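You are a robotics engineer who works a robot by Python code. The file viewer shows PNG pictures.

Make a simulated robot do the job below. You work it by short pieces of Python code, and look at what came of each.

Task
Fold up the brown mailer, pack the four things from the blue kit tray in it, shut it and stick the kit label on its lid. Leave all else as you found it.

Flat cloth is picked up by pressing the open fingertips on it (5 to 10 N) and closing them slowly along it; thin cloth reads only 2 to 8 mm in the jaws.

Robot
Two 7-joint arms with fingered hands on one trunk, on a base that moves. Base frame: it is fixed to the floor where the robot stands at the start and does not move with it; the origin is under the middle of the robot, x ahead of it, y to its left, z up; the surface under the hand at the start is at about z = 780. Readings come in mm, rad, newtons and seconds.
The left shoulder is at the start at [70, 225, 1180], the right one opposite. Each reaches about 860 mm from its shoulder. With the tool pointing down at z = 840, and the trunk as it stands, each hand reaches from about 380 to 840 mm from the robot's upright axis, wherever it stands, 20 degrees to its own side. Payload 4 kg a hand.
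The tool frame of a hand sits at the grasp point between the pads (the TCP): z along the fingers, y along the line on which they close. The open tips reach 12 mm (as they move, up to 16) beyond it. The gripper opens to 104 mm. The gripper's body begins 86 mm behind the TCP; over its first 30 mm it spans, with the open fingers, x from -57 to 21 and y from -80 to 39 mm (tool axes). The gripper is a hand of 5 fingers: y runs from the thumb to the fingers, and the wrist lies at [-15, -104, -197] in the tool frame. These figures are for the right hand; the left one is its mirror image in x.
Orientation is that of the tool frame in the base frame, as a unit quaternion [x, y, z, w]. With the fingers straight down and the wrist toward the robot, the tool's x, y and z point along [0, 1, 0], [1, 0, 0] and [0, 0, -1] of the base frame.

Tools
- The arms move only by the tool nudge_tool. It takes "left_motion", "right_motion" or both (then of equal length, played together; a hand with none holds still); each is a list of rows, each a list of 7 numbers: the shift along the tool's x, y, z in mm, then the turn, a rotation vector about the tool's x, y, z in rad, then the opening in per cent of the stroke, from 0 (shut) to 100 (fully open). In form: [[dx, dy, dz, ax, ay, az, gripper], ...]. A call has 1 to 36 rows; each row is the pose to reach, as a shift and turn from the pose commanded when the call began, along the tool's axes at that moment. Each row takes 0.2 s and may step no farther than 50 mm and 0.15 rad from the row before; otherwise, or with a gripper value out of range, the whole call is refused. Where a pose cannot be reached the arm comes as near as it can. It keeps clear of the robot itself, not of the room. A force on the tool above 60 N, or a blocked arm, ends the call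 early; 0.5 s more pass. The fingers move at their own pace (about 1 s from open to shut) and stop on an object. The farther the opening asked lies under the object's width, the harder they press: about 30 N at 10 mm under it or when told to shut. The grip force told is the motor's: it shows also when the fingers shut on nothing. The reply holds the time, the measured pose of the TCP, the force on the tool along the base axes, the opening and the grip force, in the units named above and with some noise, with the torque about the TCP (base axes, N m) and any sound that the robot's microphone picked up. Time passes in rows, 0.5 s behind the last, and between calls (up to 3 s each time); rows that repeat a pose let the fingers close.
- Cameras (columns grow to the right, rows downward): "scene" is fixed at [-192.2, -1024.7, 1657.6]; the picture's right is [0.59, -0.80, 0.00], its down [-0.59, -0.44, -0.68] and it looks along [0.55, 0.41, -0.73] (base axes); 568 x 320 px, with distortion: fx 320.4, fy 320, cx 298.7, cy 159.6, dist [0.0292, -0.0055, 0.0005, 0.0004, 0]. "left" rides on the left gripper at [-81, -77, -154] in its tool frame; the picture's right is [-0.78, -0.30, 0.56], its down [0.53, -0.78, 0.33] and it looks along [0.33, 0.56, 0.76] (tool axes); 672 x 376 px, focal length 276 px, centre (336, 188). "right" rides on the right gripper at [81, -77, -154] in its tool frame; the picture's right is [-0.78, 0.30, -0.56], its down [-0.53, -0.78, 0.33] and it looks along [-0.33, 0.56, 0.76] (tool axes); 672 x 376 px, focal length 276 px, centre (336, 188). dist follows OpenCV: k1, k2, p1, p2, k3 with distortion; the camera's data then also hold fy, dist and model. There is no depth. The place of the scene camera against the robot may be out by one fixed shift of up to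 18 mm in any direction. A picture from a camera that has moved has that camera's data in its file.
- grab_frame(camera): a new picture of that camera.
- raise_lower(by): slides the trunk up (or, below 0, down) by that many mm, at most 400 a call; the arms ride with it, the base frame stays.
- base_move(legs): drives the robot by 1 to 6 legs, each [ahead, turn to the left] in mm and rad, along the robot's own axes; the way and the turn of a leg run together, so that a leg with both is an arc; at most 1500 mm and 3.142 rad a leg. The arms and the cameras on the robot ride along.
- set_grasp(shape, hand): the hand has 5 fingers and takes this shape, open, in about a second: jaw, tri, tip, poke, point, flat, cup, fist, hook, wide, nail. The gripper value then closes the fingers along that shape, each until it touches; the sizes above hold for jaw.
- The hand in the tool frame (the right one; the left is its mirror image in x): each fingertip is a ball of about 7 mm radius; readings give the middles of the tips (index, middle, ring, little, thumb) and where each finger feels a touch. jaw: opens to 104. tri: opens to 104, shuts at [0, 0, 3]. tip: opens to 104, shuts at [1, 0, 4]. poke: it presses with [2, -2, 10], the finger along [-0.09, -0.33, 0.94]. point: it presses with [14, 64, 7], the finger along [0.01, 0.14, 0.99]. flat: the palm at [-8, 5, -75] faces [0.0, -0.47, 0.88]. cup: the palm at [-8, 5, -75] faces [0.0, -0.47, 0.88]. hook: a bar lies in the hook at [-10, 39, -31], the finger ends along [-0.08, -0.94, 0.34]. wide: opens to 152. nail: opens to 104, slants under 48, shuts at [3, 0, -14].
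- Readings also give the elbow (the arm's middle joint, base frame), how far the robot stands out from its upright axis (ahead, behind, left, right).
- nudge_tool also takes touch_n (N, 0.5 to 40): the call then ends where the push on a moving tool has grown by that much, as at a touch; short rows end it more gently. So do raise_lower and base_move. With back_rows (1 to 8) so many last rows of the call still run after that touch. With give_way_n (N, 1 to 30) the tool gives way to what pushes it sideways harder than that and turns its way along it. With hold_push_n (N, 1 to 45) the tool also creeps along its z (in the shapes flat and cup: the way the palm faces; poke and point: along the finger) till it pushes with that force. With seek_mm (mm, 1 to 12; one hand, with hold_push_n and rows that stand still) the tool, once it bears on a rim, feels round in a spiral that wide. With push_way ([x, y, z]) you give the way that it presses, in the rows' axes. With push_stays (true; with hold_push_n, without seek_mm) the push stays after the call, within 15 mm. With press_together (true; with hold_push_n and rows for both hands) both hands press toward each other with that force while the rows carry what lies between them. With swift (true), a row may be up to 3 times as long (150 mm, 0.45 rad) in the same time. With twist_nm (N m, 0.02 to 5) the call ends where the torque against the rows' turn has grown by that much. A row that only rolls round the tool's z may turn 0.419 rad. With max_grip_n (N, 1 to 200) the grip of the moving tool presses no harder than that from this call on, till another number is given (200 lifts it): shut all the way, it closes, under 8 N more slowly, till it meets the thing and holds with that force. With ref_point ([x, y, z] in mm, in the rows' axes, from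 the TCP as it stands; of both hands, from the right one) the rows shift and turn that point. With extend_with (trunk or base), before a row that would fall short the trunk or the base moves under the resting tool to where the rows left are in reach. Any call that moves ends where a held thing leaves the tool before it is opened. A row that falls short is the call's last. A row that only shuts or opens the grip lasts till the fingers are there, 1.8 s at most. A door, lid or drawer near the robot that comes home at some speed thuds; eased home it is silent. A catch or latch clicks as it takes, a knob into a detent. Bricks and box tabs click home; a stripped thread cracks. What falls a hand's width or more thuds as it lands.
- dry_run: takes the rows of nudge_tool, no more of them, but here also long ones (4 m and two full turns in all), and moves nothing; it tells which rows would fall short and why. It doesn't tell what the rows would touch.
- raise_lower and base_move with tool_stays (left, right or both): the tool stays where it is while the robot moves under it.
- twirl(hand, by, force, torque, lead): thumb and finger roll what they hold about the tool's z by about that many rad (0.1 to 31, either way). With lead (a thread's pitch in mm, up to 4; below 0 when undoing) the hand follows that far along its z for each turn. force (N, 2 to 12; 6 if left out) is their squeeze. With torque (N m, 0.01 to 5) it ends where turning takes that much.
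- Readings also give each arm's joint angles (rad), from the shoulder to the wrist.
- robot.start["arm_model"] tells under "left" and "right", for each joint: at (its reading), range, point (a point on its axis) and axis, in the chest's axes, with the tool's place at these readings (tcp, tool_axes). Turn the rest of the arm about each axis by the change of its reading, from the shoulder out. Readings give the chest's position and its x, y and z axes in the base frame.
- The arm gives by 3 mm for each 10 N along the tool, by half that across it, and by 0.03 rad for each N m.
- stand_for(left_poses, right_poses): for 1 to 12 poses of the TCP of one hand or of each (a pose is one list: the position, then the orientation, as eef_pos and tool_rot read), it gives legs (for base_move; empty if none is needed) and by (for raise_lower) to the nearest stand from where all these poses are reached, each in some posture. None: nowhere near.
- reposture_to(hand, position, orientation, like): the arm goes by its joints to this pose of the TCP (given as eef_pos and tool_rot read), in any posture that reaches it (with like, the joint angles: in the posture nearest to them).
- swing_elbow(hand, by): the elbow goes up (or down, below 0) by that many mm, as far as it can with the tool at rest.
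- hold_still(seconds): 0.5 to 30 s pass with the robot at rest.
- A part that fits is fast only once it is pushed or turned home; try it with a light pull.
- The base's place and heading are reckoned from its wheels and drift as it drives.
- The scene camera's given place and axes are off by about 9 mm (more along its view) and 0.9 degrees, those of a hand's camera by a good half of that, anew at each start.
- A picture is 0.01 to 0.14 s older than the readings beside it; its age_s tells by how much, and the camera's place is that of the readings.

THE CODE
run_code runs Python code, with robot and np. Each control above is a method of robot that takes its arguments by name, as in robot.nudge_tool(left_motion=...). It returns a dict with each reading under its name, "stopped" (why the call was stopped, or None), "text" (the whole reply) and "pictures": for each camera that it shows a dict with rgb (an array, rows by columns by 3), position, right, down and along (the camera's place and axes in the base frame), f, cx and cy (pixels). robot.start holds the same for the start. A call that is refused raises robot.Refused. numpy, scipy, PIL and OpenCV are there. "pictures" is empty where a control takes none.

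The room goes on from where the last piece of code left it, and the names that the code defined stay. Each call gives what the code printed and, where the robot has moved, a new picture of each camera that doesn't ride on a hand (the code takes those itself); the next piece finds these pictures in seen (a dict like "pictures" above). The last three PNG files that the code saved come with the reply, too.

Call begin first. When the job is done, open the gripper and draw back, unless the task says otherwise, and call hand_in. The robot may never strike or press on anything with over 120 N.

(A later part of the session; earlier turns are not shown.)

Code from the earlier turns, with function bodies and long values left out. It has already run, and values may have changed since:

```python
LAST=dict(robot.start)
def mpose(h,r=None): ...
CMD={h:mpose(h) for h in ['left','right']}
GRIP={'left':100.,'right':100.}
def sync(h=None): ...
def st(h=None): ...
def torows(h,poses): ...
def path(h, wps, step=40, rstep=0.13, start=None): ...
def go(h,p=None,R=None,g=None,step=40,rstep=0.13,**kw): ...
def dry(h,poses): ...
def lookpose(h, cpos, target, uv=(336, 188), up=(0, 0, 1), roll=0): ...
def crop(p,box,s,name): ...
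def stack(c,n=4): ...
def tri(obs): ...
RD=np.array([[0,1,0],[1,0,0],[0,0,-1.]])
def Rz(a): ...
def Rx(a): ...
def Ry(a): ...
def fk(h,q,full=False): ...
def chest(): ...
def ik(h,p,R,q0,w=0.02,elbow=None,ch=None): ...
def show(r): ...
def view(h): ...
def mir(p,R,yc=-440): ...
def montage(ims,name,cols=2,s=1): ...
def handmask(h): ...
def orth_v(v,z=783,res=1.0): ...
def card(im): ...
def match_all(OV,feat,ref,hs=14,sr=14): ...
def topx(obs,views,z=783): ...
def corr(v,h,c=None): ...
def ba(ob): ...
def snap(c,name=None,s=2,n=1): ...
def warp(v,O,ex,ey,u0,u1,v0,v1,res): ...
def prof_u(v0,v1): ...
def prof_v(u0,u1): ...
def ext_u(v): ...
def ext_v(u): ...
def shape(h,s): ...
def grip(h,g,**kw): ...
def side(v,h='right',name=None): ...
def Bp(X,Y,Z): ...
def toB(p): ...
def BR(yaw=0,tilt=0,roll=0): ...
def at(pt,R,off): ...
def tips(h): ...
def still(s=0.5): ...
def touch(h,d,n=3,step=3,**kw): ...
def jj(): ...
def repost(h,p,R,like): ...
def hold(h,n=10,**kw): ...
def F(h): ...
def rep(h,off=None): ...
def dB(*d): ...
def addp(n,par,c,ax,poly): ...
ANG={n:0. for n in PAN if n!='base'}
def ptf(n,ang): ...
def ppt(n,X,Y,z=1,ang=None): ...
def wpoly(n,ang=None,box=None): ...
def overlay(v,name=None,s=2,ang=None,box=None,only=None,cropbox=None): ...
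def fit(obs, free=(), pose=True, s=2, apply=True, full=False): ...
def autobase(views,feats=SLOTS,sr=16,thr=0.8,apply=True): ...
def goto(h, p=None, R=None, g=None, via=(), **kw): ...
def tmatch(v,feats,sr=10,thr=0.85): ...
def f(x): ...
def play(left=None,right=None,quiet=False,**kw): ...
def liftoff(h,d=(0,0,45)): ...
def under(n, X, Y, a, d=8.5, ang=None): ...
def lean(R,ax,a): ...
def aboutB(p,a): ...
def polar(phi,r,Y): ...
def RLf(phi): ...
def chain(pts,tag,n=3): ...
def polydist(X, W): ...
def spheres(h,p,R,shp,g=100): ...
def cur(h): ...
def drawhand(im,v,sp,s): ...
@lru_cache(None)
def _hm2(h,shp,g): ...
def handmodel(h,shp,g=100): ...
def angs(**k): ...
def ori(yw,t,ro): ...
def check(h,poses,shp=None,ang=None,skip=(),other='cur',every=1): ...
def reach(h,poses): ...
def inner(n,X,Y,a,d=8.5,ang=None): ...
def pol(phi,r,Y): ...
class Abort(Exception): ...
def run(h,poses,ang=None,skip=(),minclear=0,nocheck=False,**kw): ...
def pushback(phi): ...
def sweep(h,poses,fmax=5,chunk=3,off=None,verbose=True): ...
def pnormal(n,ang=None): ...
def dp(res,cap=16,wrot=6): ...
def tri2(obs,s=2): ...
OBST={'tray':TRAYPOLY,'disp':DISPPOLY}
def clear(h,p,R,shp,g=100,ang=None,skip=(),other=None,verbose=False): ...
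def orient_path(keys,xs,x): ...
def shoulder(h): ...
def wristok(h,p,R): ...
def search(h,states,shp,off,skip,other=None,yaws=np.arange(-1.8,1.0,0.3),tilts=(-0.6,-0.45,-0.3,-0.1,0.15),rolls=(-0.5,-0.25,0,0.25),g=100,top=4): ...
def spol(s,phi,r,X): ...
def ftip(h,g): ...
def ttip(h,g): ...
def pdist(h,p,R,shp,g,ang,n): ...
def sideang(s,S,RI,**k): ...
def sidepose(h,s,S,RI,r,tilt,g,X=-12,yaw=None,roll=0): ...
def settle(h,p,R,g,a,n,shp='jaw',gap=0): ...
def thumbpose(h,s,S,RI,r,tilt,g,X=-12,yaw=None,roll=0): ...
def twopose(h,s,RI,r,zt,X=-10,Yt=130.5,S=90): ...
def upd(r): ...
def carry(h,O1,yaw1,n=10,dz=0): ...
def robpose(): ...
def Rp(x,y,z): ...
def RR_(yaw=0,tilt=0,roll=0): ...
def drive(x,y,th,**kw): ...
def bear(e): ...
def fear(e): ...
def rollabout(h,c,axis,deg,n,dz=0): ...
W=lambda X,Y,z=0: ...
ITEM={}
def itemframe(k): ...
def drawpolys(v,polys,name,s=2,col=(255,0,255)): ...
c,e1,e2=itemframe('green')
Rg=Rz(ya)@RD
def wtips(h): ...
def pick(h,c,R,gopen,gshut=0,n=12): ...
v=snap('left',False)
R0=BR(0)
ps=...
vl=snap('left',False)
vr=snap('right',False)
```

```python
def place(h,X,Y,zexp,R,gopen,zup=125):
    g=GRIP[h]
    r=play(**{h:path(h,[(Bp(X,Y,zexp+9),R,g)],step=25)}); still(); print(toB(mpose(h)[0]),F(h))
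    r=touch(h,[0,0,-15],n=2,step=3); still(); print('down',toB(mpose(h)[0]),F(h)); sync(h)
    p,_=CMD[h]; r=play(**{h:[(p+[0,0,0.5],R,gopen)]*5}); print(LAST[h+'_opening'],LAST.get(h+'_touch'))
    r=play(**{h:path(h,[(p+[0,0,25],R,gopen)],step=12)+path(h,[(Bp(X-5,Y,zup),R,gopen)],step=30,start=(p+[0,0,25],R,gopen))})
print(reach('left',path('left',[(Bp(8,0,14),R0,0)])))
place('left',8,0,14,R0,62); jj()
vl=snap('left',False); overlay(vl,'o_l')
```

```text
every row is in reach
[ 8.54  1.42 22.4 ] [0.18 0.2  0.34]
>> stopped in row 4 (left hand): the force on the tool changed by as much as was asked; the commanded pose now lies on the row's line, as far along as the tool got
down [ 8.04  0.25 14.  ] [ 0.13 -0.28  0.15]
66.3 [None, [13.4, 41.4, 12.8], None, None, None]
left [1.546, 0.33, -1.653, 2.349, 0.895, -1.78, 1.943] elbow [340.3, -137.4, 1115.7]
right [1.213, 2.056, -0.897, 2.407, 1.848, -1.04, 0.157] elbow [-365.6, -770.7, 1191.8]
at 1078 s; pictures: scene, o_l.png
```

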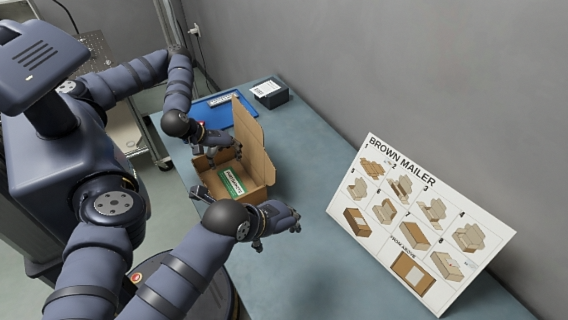

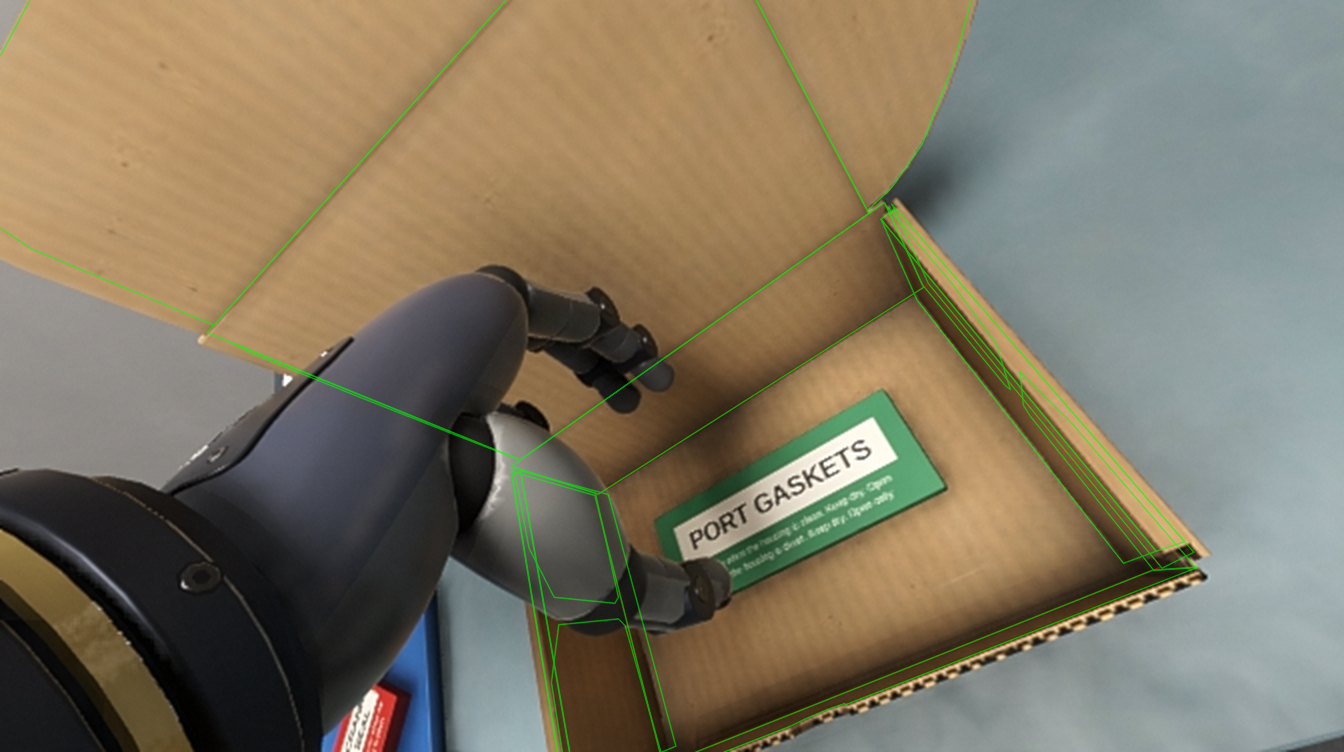

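```python
def toTray(c,R,g,z=845):
    ps=path('left',[(Bp(-12,10,125),BR(-0.5),g),(Bp(-18,60,125),BR(-1.0),g),(Bp(-18,230,125),BR(-1.2),g),(np.r_[c[:2],900],R,g),(np.r_[c[:2],z],R,g)],step=40,rstep=0.13)
    print(check('left',ps),min(wristok('left',p,R) for p,R,g in ps)); run('left',ps,minclear=8); still()
def toBox(X,Y,via=None):
    ps=path('left',([via] if via else [])+[(Bp(-10,240,125),BR(-1.2),0),(Bp(-18,70,125),BR(-1.0),0),(Bp(-10,min(Y+10,25),125),BR(-0.5),0),(Bp(X,Y,120),R0,0)],step=35,rstep=0.1)
    print(check('left',[(p,R,55) for p,R,g in ps]),min(wristok('left',p,R) for p,R,g in ps)); run('left',ps,nocheck=True)
c,e1,e2=itemframe('red'); ya=np.arctan2(e2[1],e2[0])-np.pi/2; print(np.degrees(ya)); Rg=Rz(ya)@RD
toTray(c,Rg,70)
v=snap('left',False); drawpolys(v,[ITEM[k][:4] for k in ITEM],'o_l')
```

```text
-54.09890713034008
(28, 0, ('L', 28, 'fing')) 1.52421844985804
at 1083 s; pictures: scene, o_l.png
```

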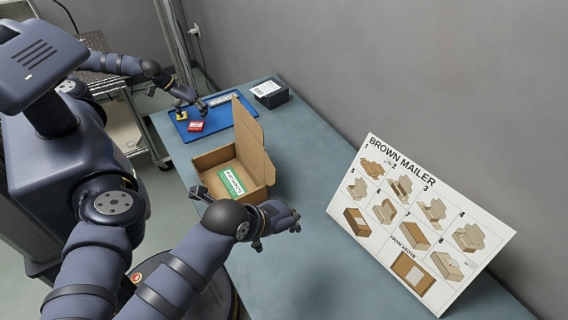

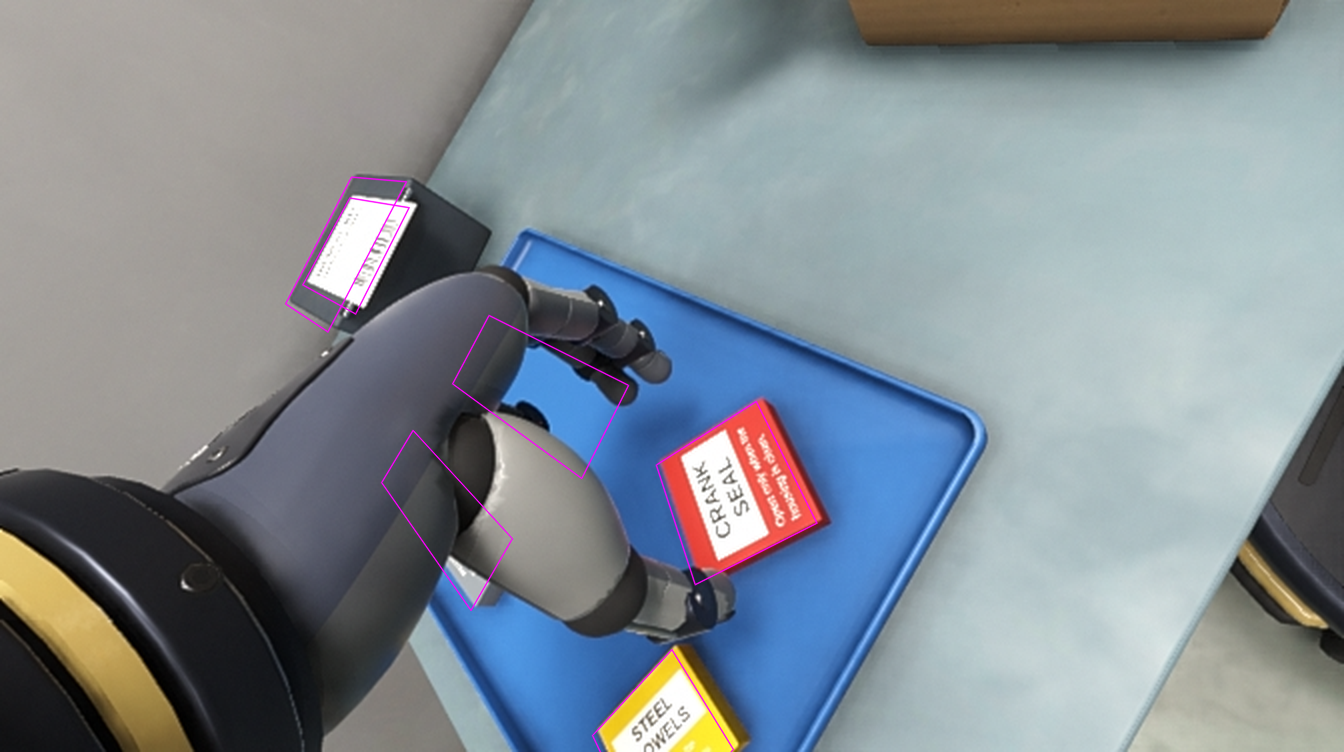

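```python
z0=pick('left',c+[0,-1,0],Rg,70)
assert 45<LAST['left_opening']<60
toBox(8,-38)
place('left',8,-38,23,R0,64)
vl=snap('left',False); overlay(vl,'o_l')
c,e1,e2=itemframe('yellow'); ya=np.arctan2(e2[1],e2[0])-np.pi; print(np.degrees(ya)); Rg=Rz(ya)@RD
toTray(c,Rg,64)
v=snap('left',False); drawpolys(v,[ITEM[k][:4] for k in ('yellow','grey')],'o_l2')
```

```text
>> stopped in row 6 (left hand): the force on the tool changed by as much as was asked; the commanded pose now lies on the row's line, as far along as the tool got
z [362.6 -90.3 795.7] [791.33 791.71 792.83] [-0.9, 0.4, 0.4] [None, [10.3, 43.7, 12.3], None, None, None]
left p [362.3 -90.3 795.7] err [0. 0. 0.] rerr 0.000 F [0.7, -0.9, 2.9] op 51.4 gf 11.5
[[ 375.04 -122.94  791.34]
 [ 389.21 -111.82  791.88]
 [ 341.8   -61.82  792.39]] [[-9.7, 28.7, 5.8], [9.7, 28.8, 5.5], None, None, [-0.3, -30.5, 3.4]]
left p [361.  -91.9 864.2] err [-1.3 -1.6 -1.5] rerr 0.003 F [-0.8, -0.9, 0.4] op 51.9 gf 11.8
[[-8.3, 28.2, 4.2], [10.0, 28.4, 4.1], None, None, [0.1, -29.5, 3.1]]
(22, 21, ('L', 22, 'fing')) 5.309951225848238
[  8.11 -38.58  30.4 ] [ 0.07  0.17 -0.01]
>> stopped in row 4 (left hand): the force on the tool changed by as much as was asked; the commanded pose now lies on the row's line, as far along as the tool got
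down [  8.65 -39.65  23.  ] [-0.05  0.45  0.43]
67.1 None
-124.78146813324206
(28, 0, ('L', 28, 'fing')) 3.0258695825107225
at 1107 s; pictures: scene, o_l.png, o_l2.png
```

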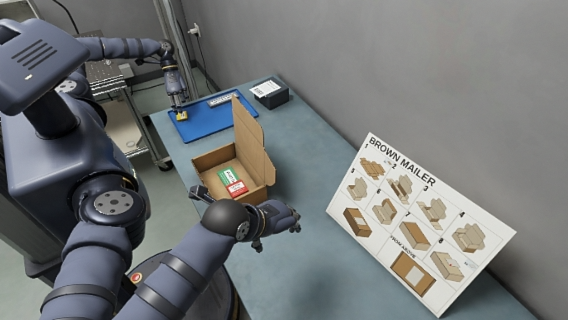

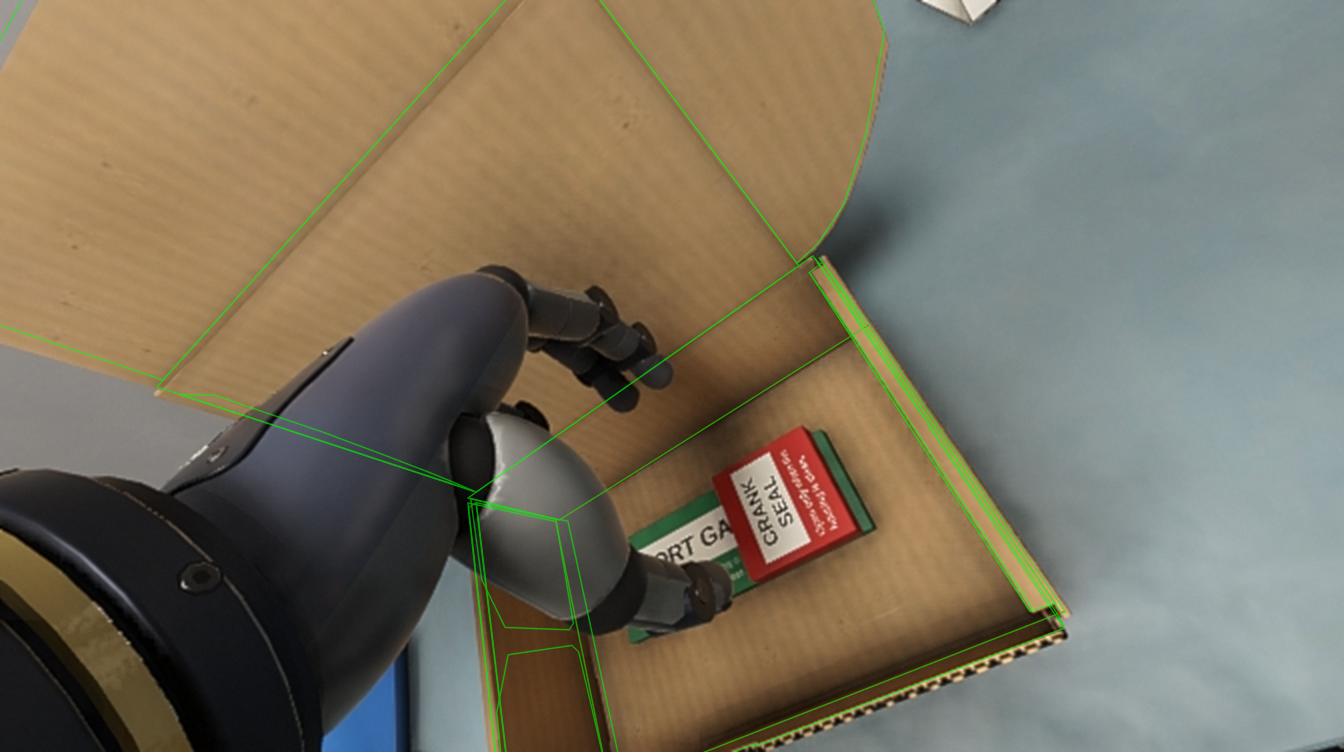

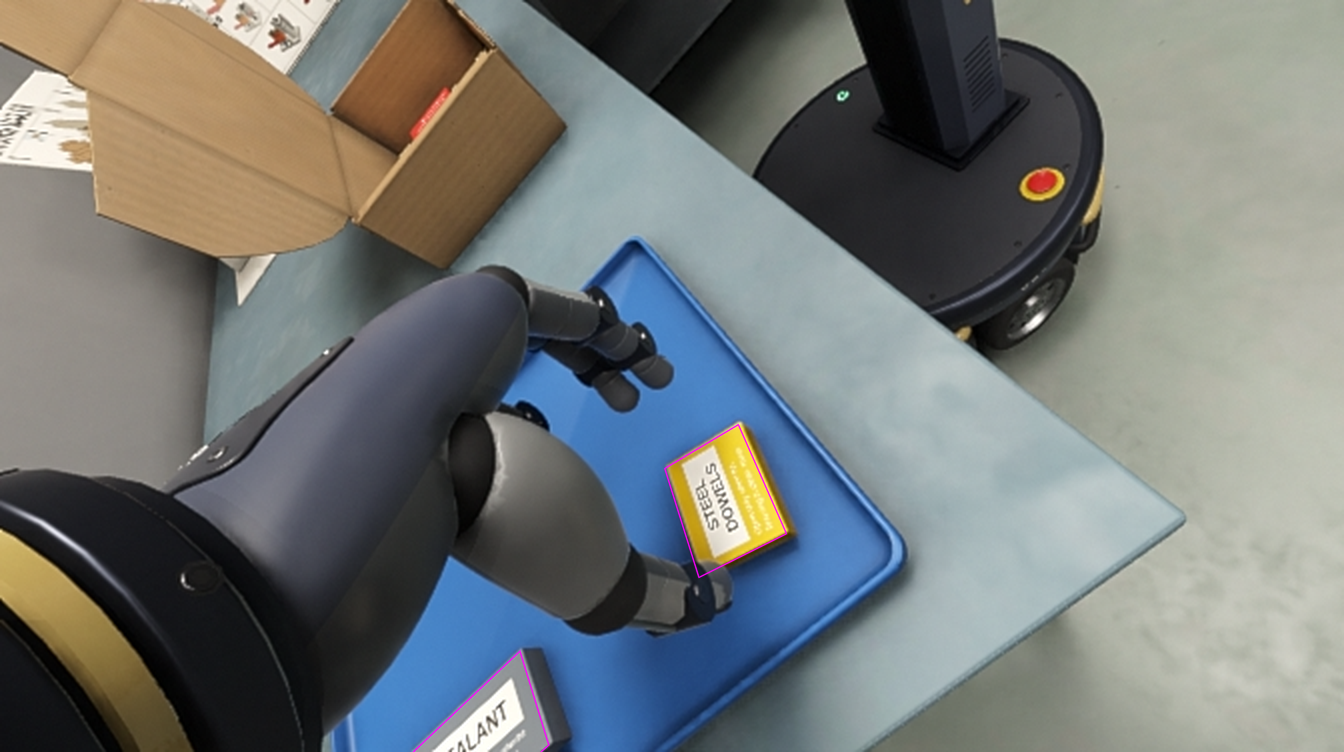

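```python
z0=pick('left',c,Rg,64)
assert 40<LAST['left_opening']<55
toBox(8,36)
place('left',8,36,23,R0,60)
vl=snap('left',False); overlay(vl,'o_l')
c,e1,e2=itemframe('grey'); ya=np.arctan2(e1[1],e1[0])-np.pi/2; print(np.degrees(ya)); Rg=Rz(ya)@RD
print(wristok('left',np.r_[c[:2],795],Rg),wristok('left',np.r_[c[:2],845],Rg),LAST['chest position'])
```

```text
>> stopped in row 6 (left hand): the force on the tool changed by as much as was asked; the commanded pose now lies on the row's line, as far along as the tool got
z [372.6  10.4 795.7] [792.12 791.58 792.69] [0.1, 0.0, 0.6] [None, [13.3, 39.9, 11.9], None, None, None]
left p [372.4  10.  795.6] err [0. 0. 0.] rerr 0.000 F [0.2, 0.2, 2.7] op 46.1 gf 12.0
[[347.93  -8.2  791.29]
 [363.11 -19.48 791.96]
 [390.56  36.83 792.92]] [[-10.0, 26.0, 5.9], [8.8, 25.1, 4.1], None, None, [-1.1, -28.5, 3.3]]
left p [373.1  10.9 864.6] err [ 0.7  0.9 -1. ] rerr 0.002 F [0.3, 0.5, 0.1] op 45.4 gf 12.3
[[-7.9, 24.9, 4.2], [9.6, 24.7, 4.8], None, None, [-0.4, -26.6, 3.7]]
(22, 21, ('L', 22, 'fing')) -0.6034529726374274
[ 8.78 34.35 29.4 ] [ 0.09 -0.15 -0.73]
>> stopped in row 4 (left hand): the force on the tool changed by as much as was asked; the commanded pose now lies on the row's line, as far along as the tool got
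down [ 7.89 34.96 24.  ] [-0.57 -0.01  0.7 ]
62.9 None
-111.2572732897306
-5.95106562514934 2.8777071881193024 [-132.3, -297.5, 1127.6]
at 1126 s; pictures: scene, o_l.png
```

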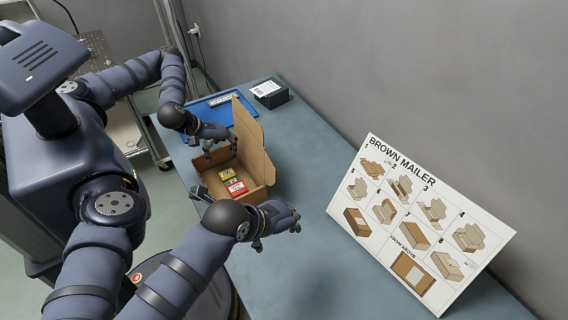

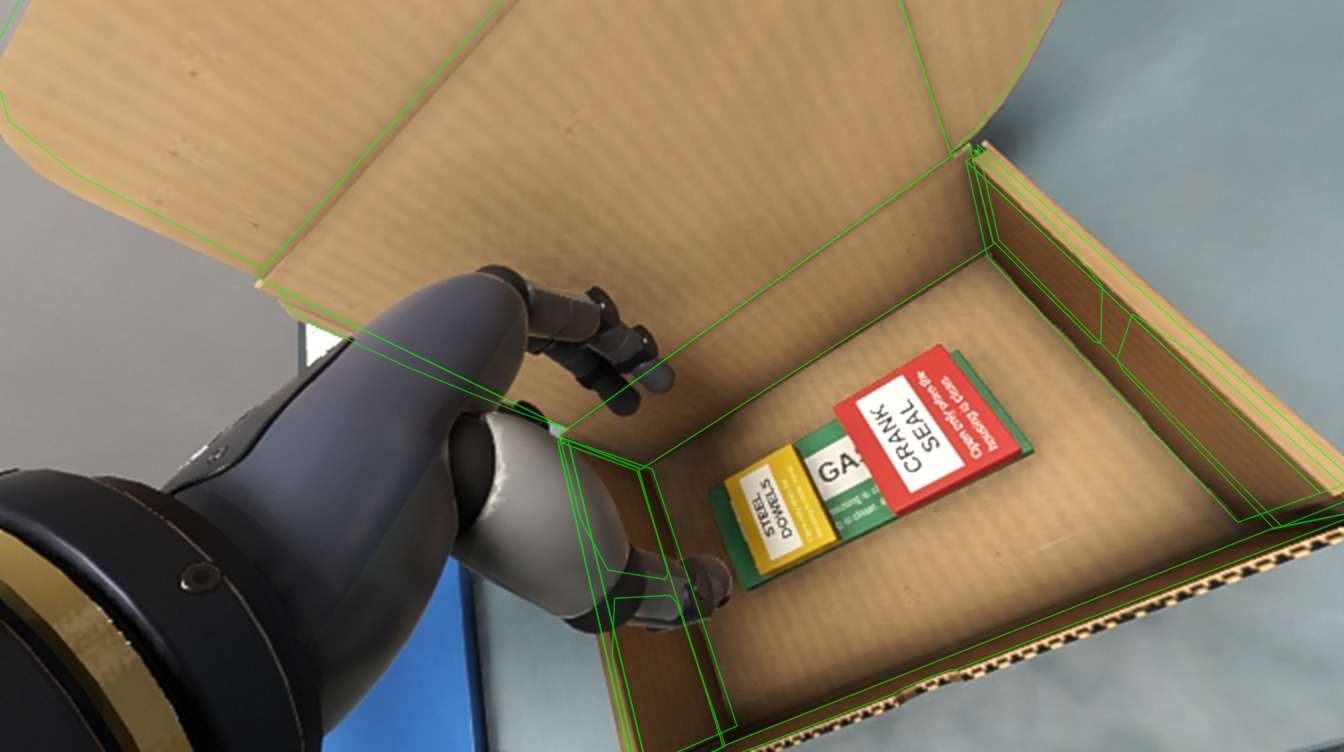

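```python
c2=c.copy(); c2[:2]-=6*e1/np.linalg.norm(e1)
toTray(np.array([500,-40,0.]),Rg,55,z=880)
r=upd(robot.raise_lower(by=-60,tool_stays='both')); show(r); sync(); print(LAST['chest position'])
ps=path('left',[(np.r_[c2[:2],840],Rg,55)]); print(wristok('left',np.r_[c2[:2],795],Rg),reach('left',path('left',[(np.r_[c2[:2],840],Rg,55),(np.r_[c2[:2],794],Rg,55)])))
run('left',ps,minclear=8); still(); st('left'); jj()
v=snap('left',False); drawpolys(v,[ITEM[k][:4] for k in ('grey','label','disp')],'o_l2')
```

```text
(29, 0, ('L', 29, 'fing')) 2.7429535167527206
[-131.7, -298.1, 1073.3]
8.737016755018885 every row is in reach
left p [552.6 -50.9 838. ] err [ 1.32 -0.68 -2.  ] rerr 0.007 F [0.0, 0.1, 0.0] op 56.9 gf 0.1
left [1.496, 0.948, -1.569, 0.719, 2.213, -1.658, -1.808] elbow [293.7, 57.3, 1058.5]
right [1.21, 1.99, -0.679, 2.32, 1.96, -1.229, 0.182] elbow [-349.1, -782.2, 1131.4]
at 1135 s; pictures: scene, o_l2.png
```

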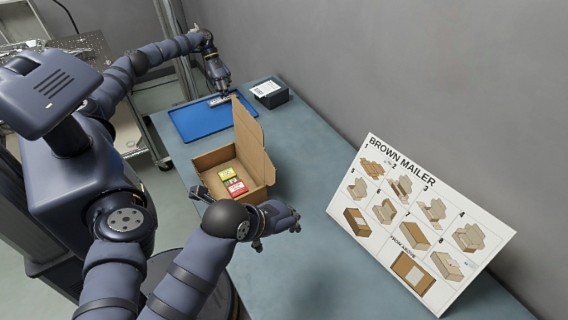

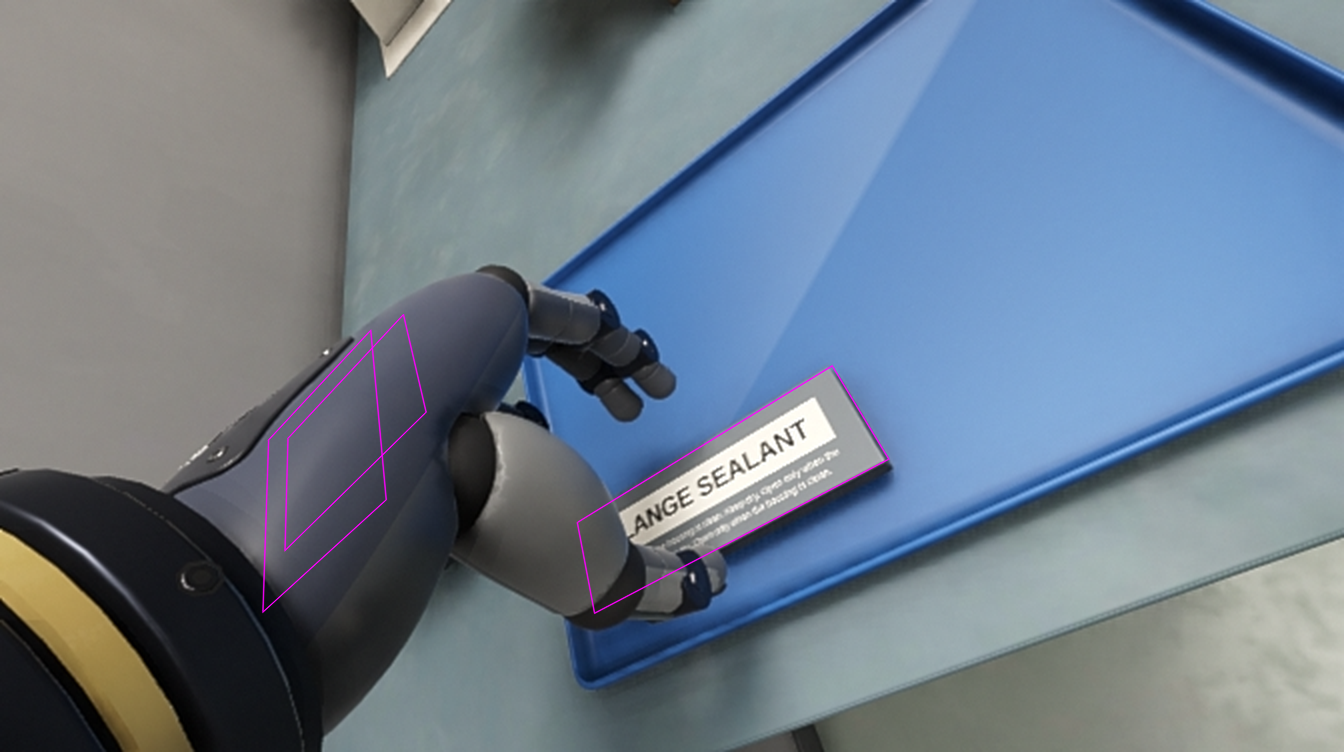

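```python
z0=pick('left',c2,Rg,54)
assert 30<LAST['left_opening']<46
go('left',np.array([510,-35,870.]))
r=upd(robot.raise_lower(by=70,tool_stays='both')); show(r); sync(); print(LAST['chest position'])
toBox(8,-7,via=(Bp(120,350,125),BR(-1.4),0))
vl=snap('left',False); overlay(vl,'o_l')
place('left',8,-7,36,R0,52)
vl=snap('left',False); overlay(vl,'o_l2')
```

```text
>> stopped in row 6 (left hand): the force on the tool changed by as much as was asked; the commanded pose now lies on the row's line, as far along as the tool got
z [550.3 -51.1 795.9] [792.06 791.92 793.36] [-0.1, -0.2, 0.9] [None, [12.8, 34.5, 11.5], None, None, None]
left p [551.4 -49.5 796.5] err [0. 0. 0.] rerr 0.000 F [0.9, 0.0, 2.1] op 38.1 gf 11.0
[[534.08 -70.02 792.41]
 [549.23 -76.04 792.32]
 [561.23 -22.43 793.41]] [[-9.0, 21.1, 4.2], [8.1, 20.0, 3.6], None, None, [-1.3, -25.3, 4.7]]
left p [550.4 -49.7 863.3] err [-1.  -0.2 -3.2] rerr 0.004 F [0.5, -0.3, -0.5] op 37.3 gf 12.1
[[-8.2, 21.2, 4.6], [8.6, 20.0, 3.6], None, None, [0.0, -24.4, 2.5]]
[-132.4, -297.6, 1142.3]
(22, 23, ('L', 22, 'fing')) 4.8664193598556835
[11.46 -6.99 46.9 ] [-0.22  0.25 -0.57]
>> stopped in row 5 (left hand): the force on the tool changed by as much as was asked; the commanded pose now lies on the row's line, as far along as the tool got
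down [12.32 -8.05 37.1 ] [ 0.04 -0.27  1.13]
54.4 None
at 1157 s; pictures: scene, o_l.png, o_l2.png
```

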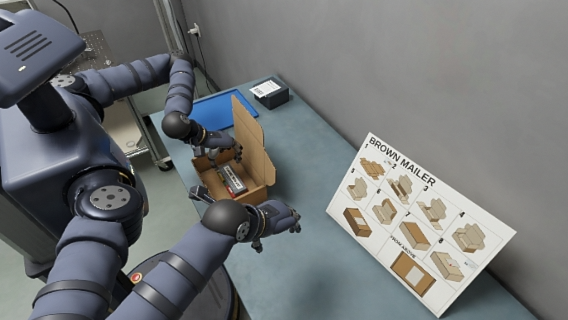

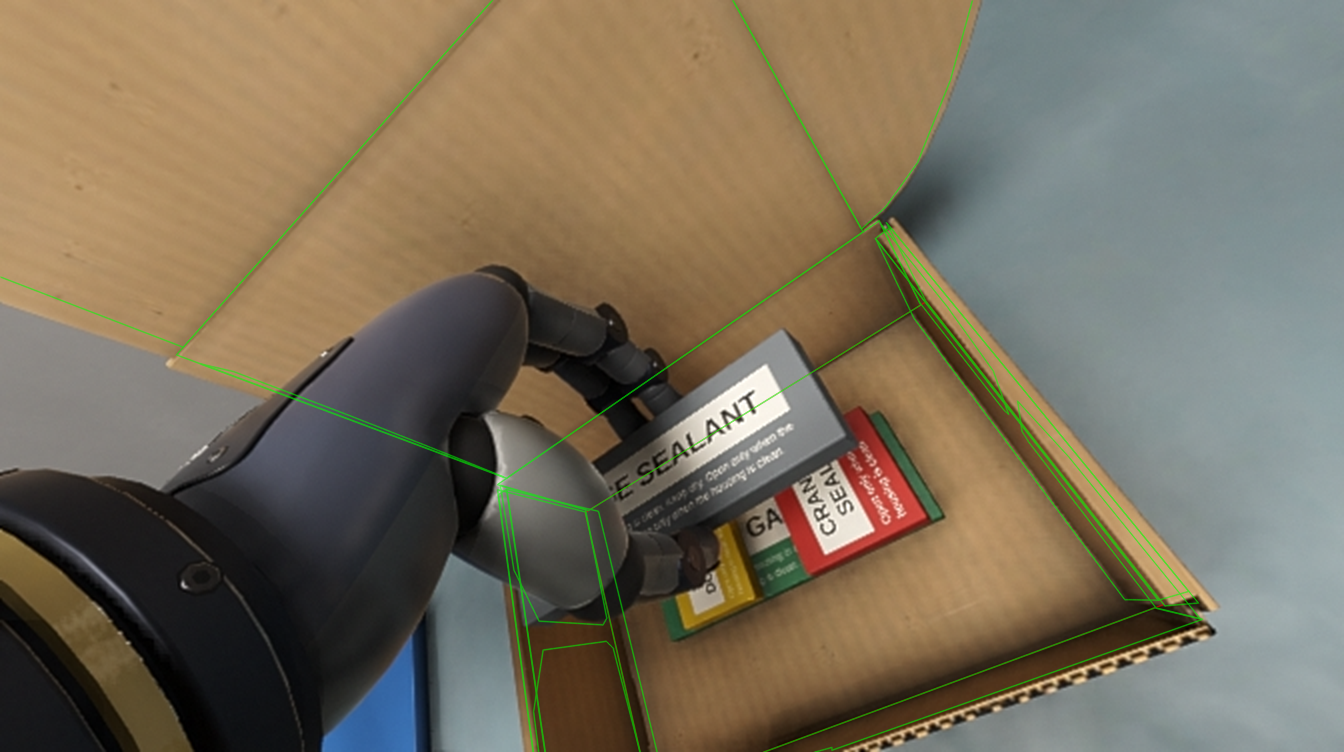

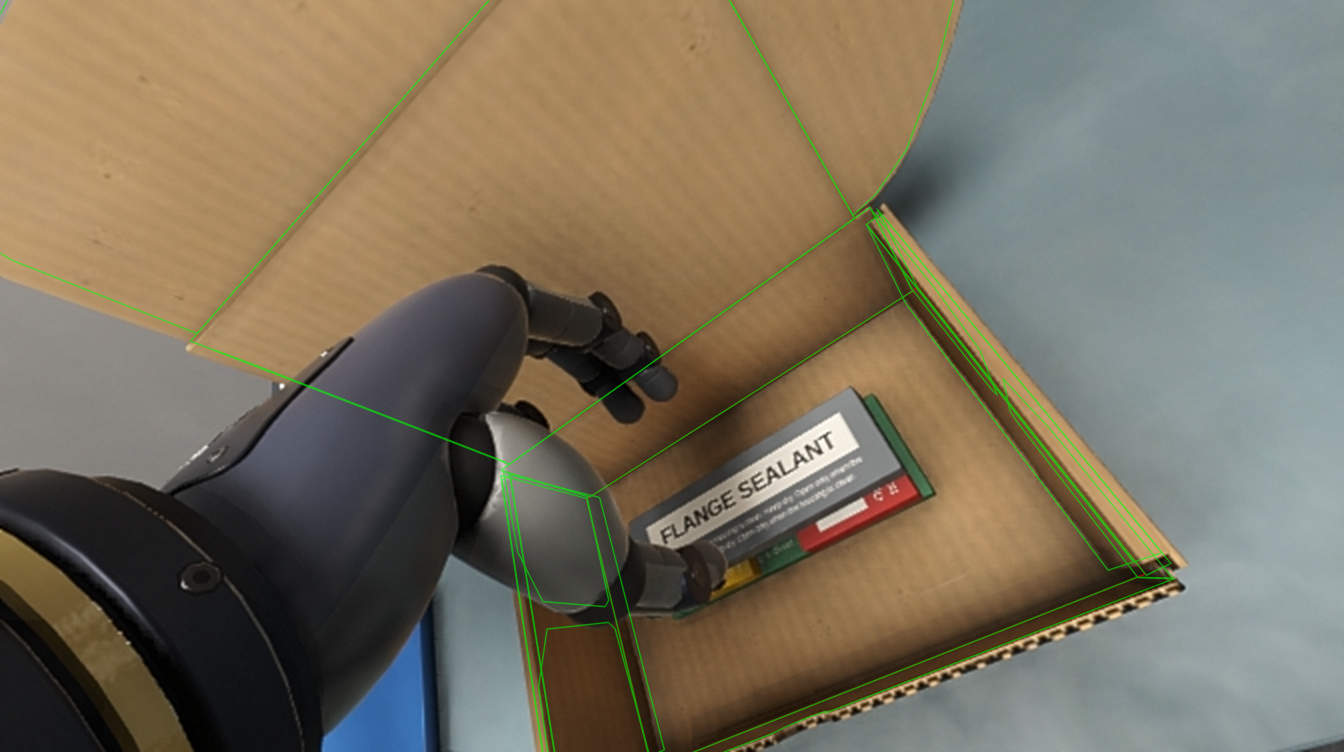

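```python
ps=path('left',[(Bp(-12,10,130),BR(-0.5),60),(Bp(-18,60,135),BR(-1.0),60),(Bp(-25,230,170),BR(-1.2),60)]); run('left',ps,minclear=8)
r=upd(robot.base_move(legs=[[-70,0]])); show(r); sync(); print(LAST['robot x, y, heading'],toB(LAST['chest position']))
run('left',path('left',[(Bp(-70,200,200),BR(-1.0,-0.45),60)]),minclear=8)
run('right',path('right',[(Bp(-70,-200,200),BR(1.0,-0.45),60)]),minclear=8); still(); jj()
vl=snap('left',False); vr=snap('right',False); overlay(vl,'o_l'); overlay(vr,'o_r')
```

```text
[-197.3, -274.2, -0.352] [-441.28  -20.97  363.1 ]
Traceback (most recent call last):
  File "code166", line 4, in <module>
    run('right',path('right',[(Bp(-70,-200,200),BR(1.0,-0.45),60)]),minclear=8); still(); jj()
    ~~~^^^^^^^^^^^^^^^^^^^^^^^^^^^^^^^^^^^^^^^^^^^^^^^^^^^^^^^^^^^^^^^^^^^^^^^^
  File "code71", line 8, in run
    if 'every row is in reach' not in t: raise Abort(t)
                                         ^^^^^^^^^^^^^^
Abort: right hand would fall short: row 4, 5, 6 (row 4: joint 4 at its end (1 is at the shoulder); short by 10.0 mm and 0.035 rad; another posture of the arm reaches the last pose; with extend_with the robot looks for a place from which the rows are in reach)
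at 1163 s; pictures: scene
```

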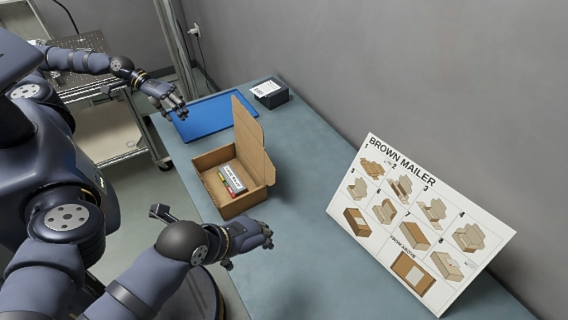

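```python
r=upd(robot.base_move(legs=[[-40,0]])); show(r); sync(); print(LAST['robot x, y, heading'],toB(LAST['chest position']))
run('right',path('right',[(Bp(-80,-330,220),BR(0.8,-0.2),60),(Bp(-60,-200,200),BR(1.0,-0.45),60)]),minclear=8)
run('left',path('left',[(Bp(-60,200,200),BR(-1.0,-0.45),60)]),minclear=8); still(); jj()
vl=snap('left',False); vr=snap('right',False); overlay(vl,'o_l'); overlay(vr,'o_r')
```

```text
[-234.4, -259.9, -0.352] [-483.63  -23.83  362.6 ]
left [1.588, 1.541, -1.705, 2.231, 2.161, -0.494, -0.754] elbow [51.6, 226.9, 1139.5]
right [1.119, 1.531, -1.229, 2.334, 1.843, -0.442, -0.405] elbow [-329.0, -815.8, 1134.0]
at 1168 s; pictures: scene, o_l.png, o_r.png
```

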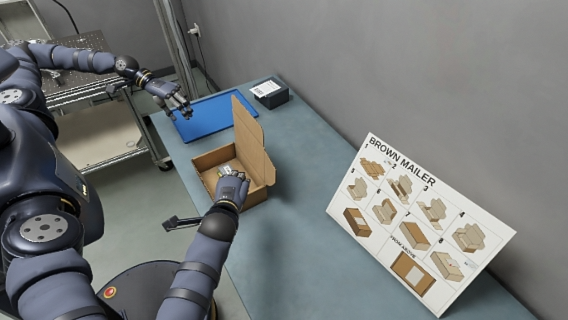

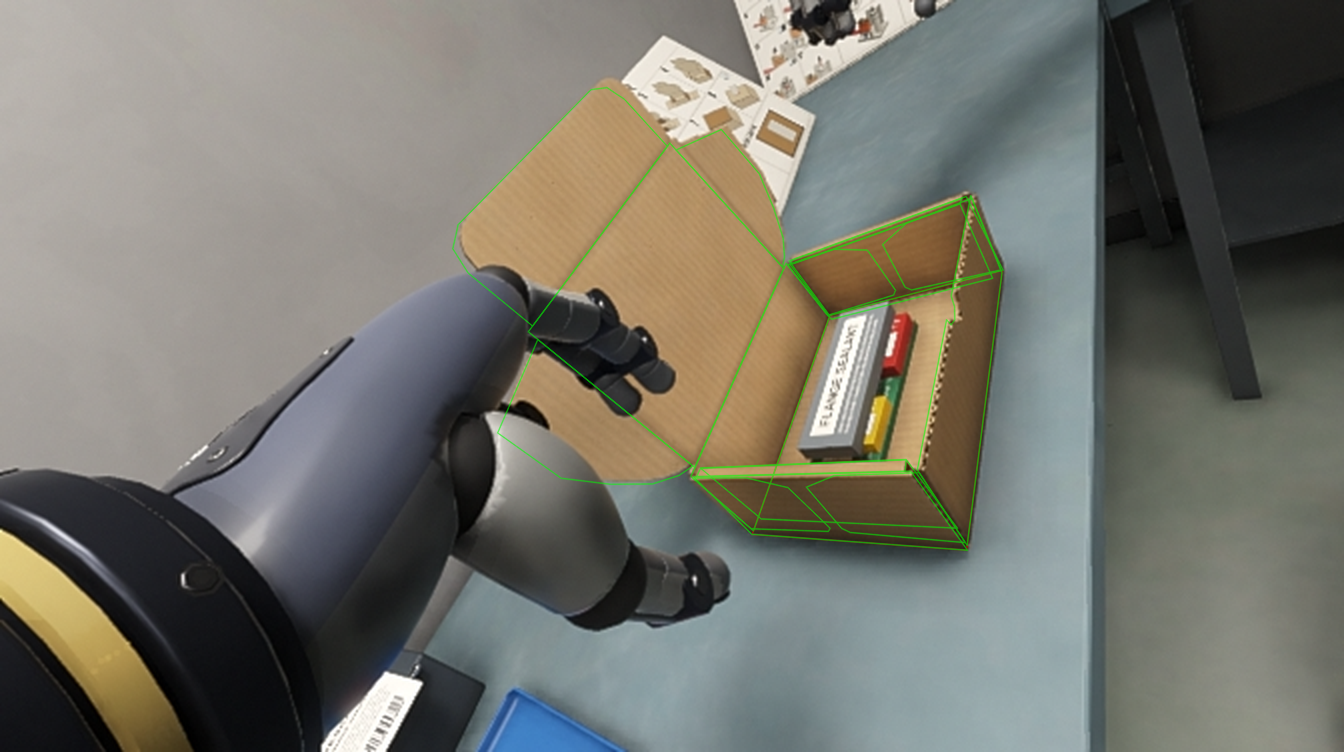

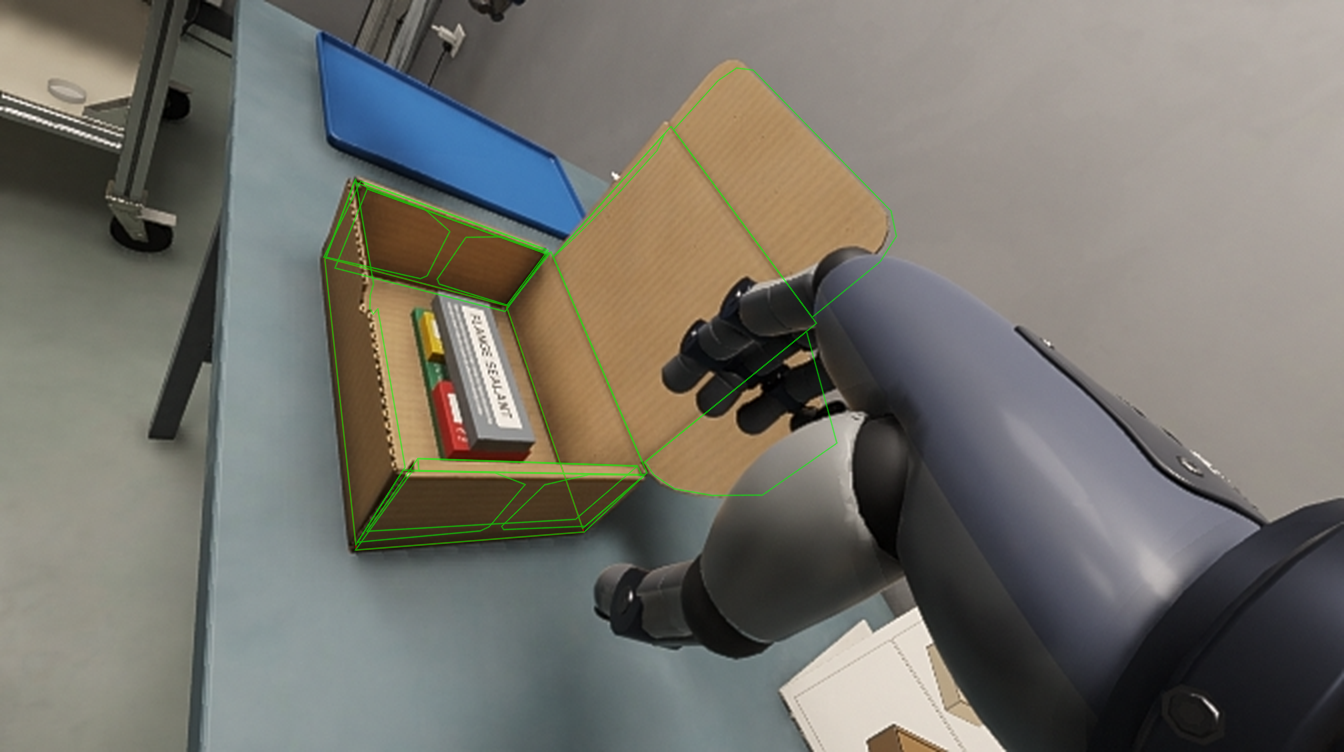

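```python
fit([(vl,'base',-77.5,120.5,968,549),(vl,'base',77.5,120.5,752,535),(vl,'base',-77.5,-120.5,1003,268),(vr,'base',-77.5,-120.5,353,551),(vr,'base',77.5,-120.5,584,532),(vr,'base',-77.5,120.5,322,255),
 (vl,'L',303.5,-110,673,141),(vr,'L',303.5,110,666,122),(vl,'L',152.5,-110,785,263),(vr,'L',152.5,-110,642,462),(vr,'L',152.5,110,553,255),(vl,'F',-153,117.5,921,472),(vr,'F',-153,-117.5,396,470),(vl,'Dr',274,-176,724,128)],free=('B','L','F','Dr'))
def setstack(): OBST['stack']=np.array([Bp(-21,-76,42),Bp(37,-76,42),Bp(37,76,42),Bp(-21,76,42)])
setstack()
def lidpt(n,X,Y,z,L,T): return Bp(*ppt(n,X,Y,z,angs(L=L,T=T)))
L0=ANG['L']; TK=[]
for T,L,tl in [(0,L0,0.12),(8,L0+1,-0.02),(16,L0+2,-0.15),(26,L0+2,-0.3),(36,L0+1,-0.43),(46,L0-1,-0.55),(56,L0-3,-0.67),(66,L0-5,-0.79),(76,L0-7,-0.91),(86,L0-8,-1.04),(94,L0-9,-1.14),(100,L0-9,-1.22)]:
    R=BR(0,tl); c=lidpt('T',303.5+52,-15,1,L,T); p=at(c,R,[0,0,3.5]); TK.append((p,R,0))
    print(T,toB(p).round(),round(wristok('right',p,R)),clear('right',p,R,'tri',3,ang=angs(L=L,T=T),verbose=True,skip=[('tip','T'),('ttip','T')])[:3])
print(reach('right',path('right',[(TK[0][0]+[0,0,60],TK[0][1],30)]+[TK[0]])+TK))
```

```text
d [-1.04  0.23 -0.12  0.   -0.   -0.  ] yaw -21.8 {'B': np.float64(87.7), 'L': np.float64(-3.1), 'F': np.float64(85.5), 'Dr': np.float64(-1.3)} res [-0.1   0.34  0.4  -0.7   0.26  0.66  0.28 -0.56 -0.88 -0.03  0.42  0.89  0.15 -0.88  0.48  0.46 -0.07  2.12 -0.54  0.75 -0.7   0.65  0.91 -1.36  0.79 -1.59
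 -0.34 -0.42]
0 [100. -15. 282.] 132 [('T', 12, 'thumb'), ('L', 43, 'tip'), ('Dr', 96, 'tip')]
8 [ 89. -15. 282.] 169 [('T', 11, 'thumb'), ('L', 43, 'tip'), ('Dr', 96, 'tip')]
16 [ 78. -15. 281.] 177 [('T', 11, 'thumb'), ('L', 43, 'tip'), ('Dr', 96, 'tip')]
26 [ 69. -15. 278.] 144 [('T', 10, 'thumb'), ('L', 43, 'tip'), ('Dr', 96, 'tip')]
36 [ 63. -15. 274.] 120 [('T', 10, 'thumb'), ('L', 43, 'tip'), ('Dr', 95, 'tip')]
46 [ 62. -15. 269.] 105 [('T', 10, 'thumb'), ('L', 43, 'tip'), ('Dr', 95, 'tip')]
56 [ 62. -15. 263.] 95 [('T', 9, 'thumb'), ('L', 42, 'tip'), ('Dr', 94, 'tip')]
66 [ 62. -15. 256.] 91 [('T', 9, 'thumb'), ('L', 42, 'tip'), ('Dr', 94, 'tip')]
76 [ 64. -15. 249.] 93 [('T', 9, 'thumb'), ('L', 42, 'tip'), ('Dr', 93, 'tip')]
86 [ 63. -15. 240.] 100 [('T', 8, 'thumb'), ('L', 42, 'tip'), ('Dr', 92, 'tip')]
94 [ 64. -15. 233.] 112 [('T', 8, 'thumb'), ('L', 42, 'tip'), ('Dr', 92, 'tip')]
100 [ 63. -15. 227.] 122 [('T', 7, 'thumb'), ('L', 41, 'tip'), ('F', 91, 'wrist')]
every row is in reach
at 1168 s; pictures: scene
```

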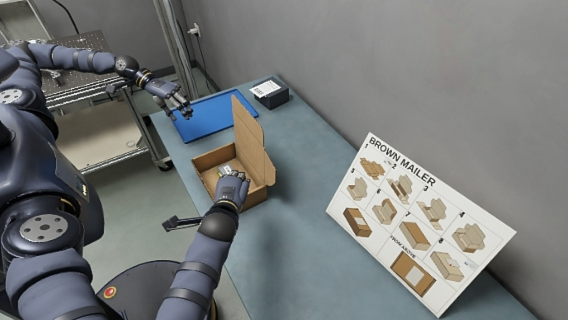

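```python
Rl=BR(-1.57)
L=path('left',[(Bp(-38,117,130),Rl,34),(Bp(-38,117,42),Rl,34)],step=30); print(check('left',L)); run('left',L,minclear=4)
goto('left',Bp(-38,117,42),Rl)
p,R=CMD['left']; play(left=[(p,R,0)]*7,max_grip_n=14); st('left'); print(tips('left'))
shape('right','tri'); still(); grip('right',40)
p,R,_=TK[0]
ps=path('right',[(Bp(0,-120,330),BR(0.4,-0.1),40),(p+R@np.array([0,0,-60.]),R,40),(p,R,40)],step=35); print(check('right',ps),min(wristok('right',q[0],q[1]) for q in ps)); run('right',ps,minclear=6); goto('right',p,R); jj()
vl=snap('left',False); vr=snap('right',False); overlay(vl,'o_l'); overlay(vr,'o_r')
```

```text
(-4, 8, ('Rl', -4, 'ring'))
Traceback (most recent call last):
  File "code169", line 2, in <module>
    L=path('left',[(Bp(-38,117,130),Rl,34),(Bp(-38,117,42),Rl,34)],step=30); print(check('left',L)); run('left',L,minclear=4)
                                                                                                     ~~~^^^^^^^^^^^^^^^^^^^^^
  File "code71", line 6, in run
    if c[0]<minclear: raise Abort(f'clearance {c}')
                      ^^^^^^^^^^^^^^^^^^^^^^^^^^^^^
Abort: clearance (-4, 8, ('Rl', -4, 'ring'))
at 1168 s; pictures: none, as the robot has not moved
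```

```python
L=path('left',[(Bp(-38,117,130),Rl,34),(Bp(-38,117,57),Rl,34)],step=30); print(check('left',L)); run('left',L,minclear=4)
goto('left',Bp(-38,117,57),Rl)
p,R=CMD['left']; play(left=[(p,R,0)]*7,max_grip_n=14); st('left'); print(tips('left'))
shape('right','tri'); still(); grip('right',40)
p,R,_=TK[0]
ps=path('right',[(Bp(0,-120,330),BR(0.4,-0.1),40),(p+R@np.array([0,0,-60.]),R,40),(p,R,40)],step=35); print(check('right',ps),min(wristok('right',q[0],q[1]) for q in ps)); run('right',ps,minclear=6); goto('right',p,R); jj()
vl=snap('left',False); vr=snap('right',False); overlay(vl,'o_l'); overlay(vr,'o_r')
```

```text
(9, 8, ('Il', 9, 'tip'))
left p [ 229.5 -297.1  834.7] err [ 0.48 -2.32 -2.3 ] rerr 0.004 F [-0.4, -0.1, -0.5] op 3.5 gf 14.0
[[-44.4  108.13  50.41]
 [-29.61 107.5   51.52]
 [-12.7  120.2  120.5 ]
 [  0.1  121.69 125.7 ]
 [-36.46 127.02  51.48]]
(16, 12, ('T', 16, 'ring')) 26.250749907850548
left [1.468, 0.895, -1.799, 1.868, 1.906, -0.801, -0.855] elbow [199.5, 83.7, 1121.5]
right [1.674, 0.286, -1.342, 1.518, 1.155, -1.658, 1.199] elbow [29.6, -673.8, 1185.5]
at 1180 s; pictures: scene, o_l.png, o_r.png
```

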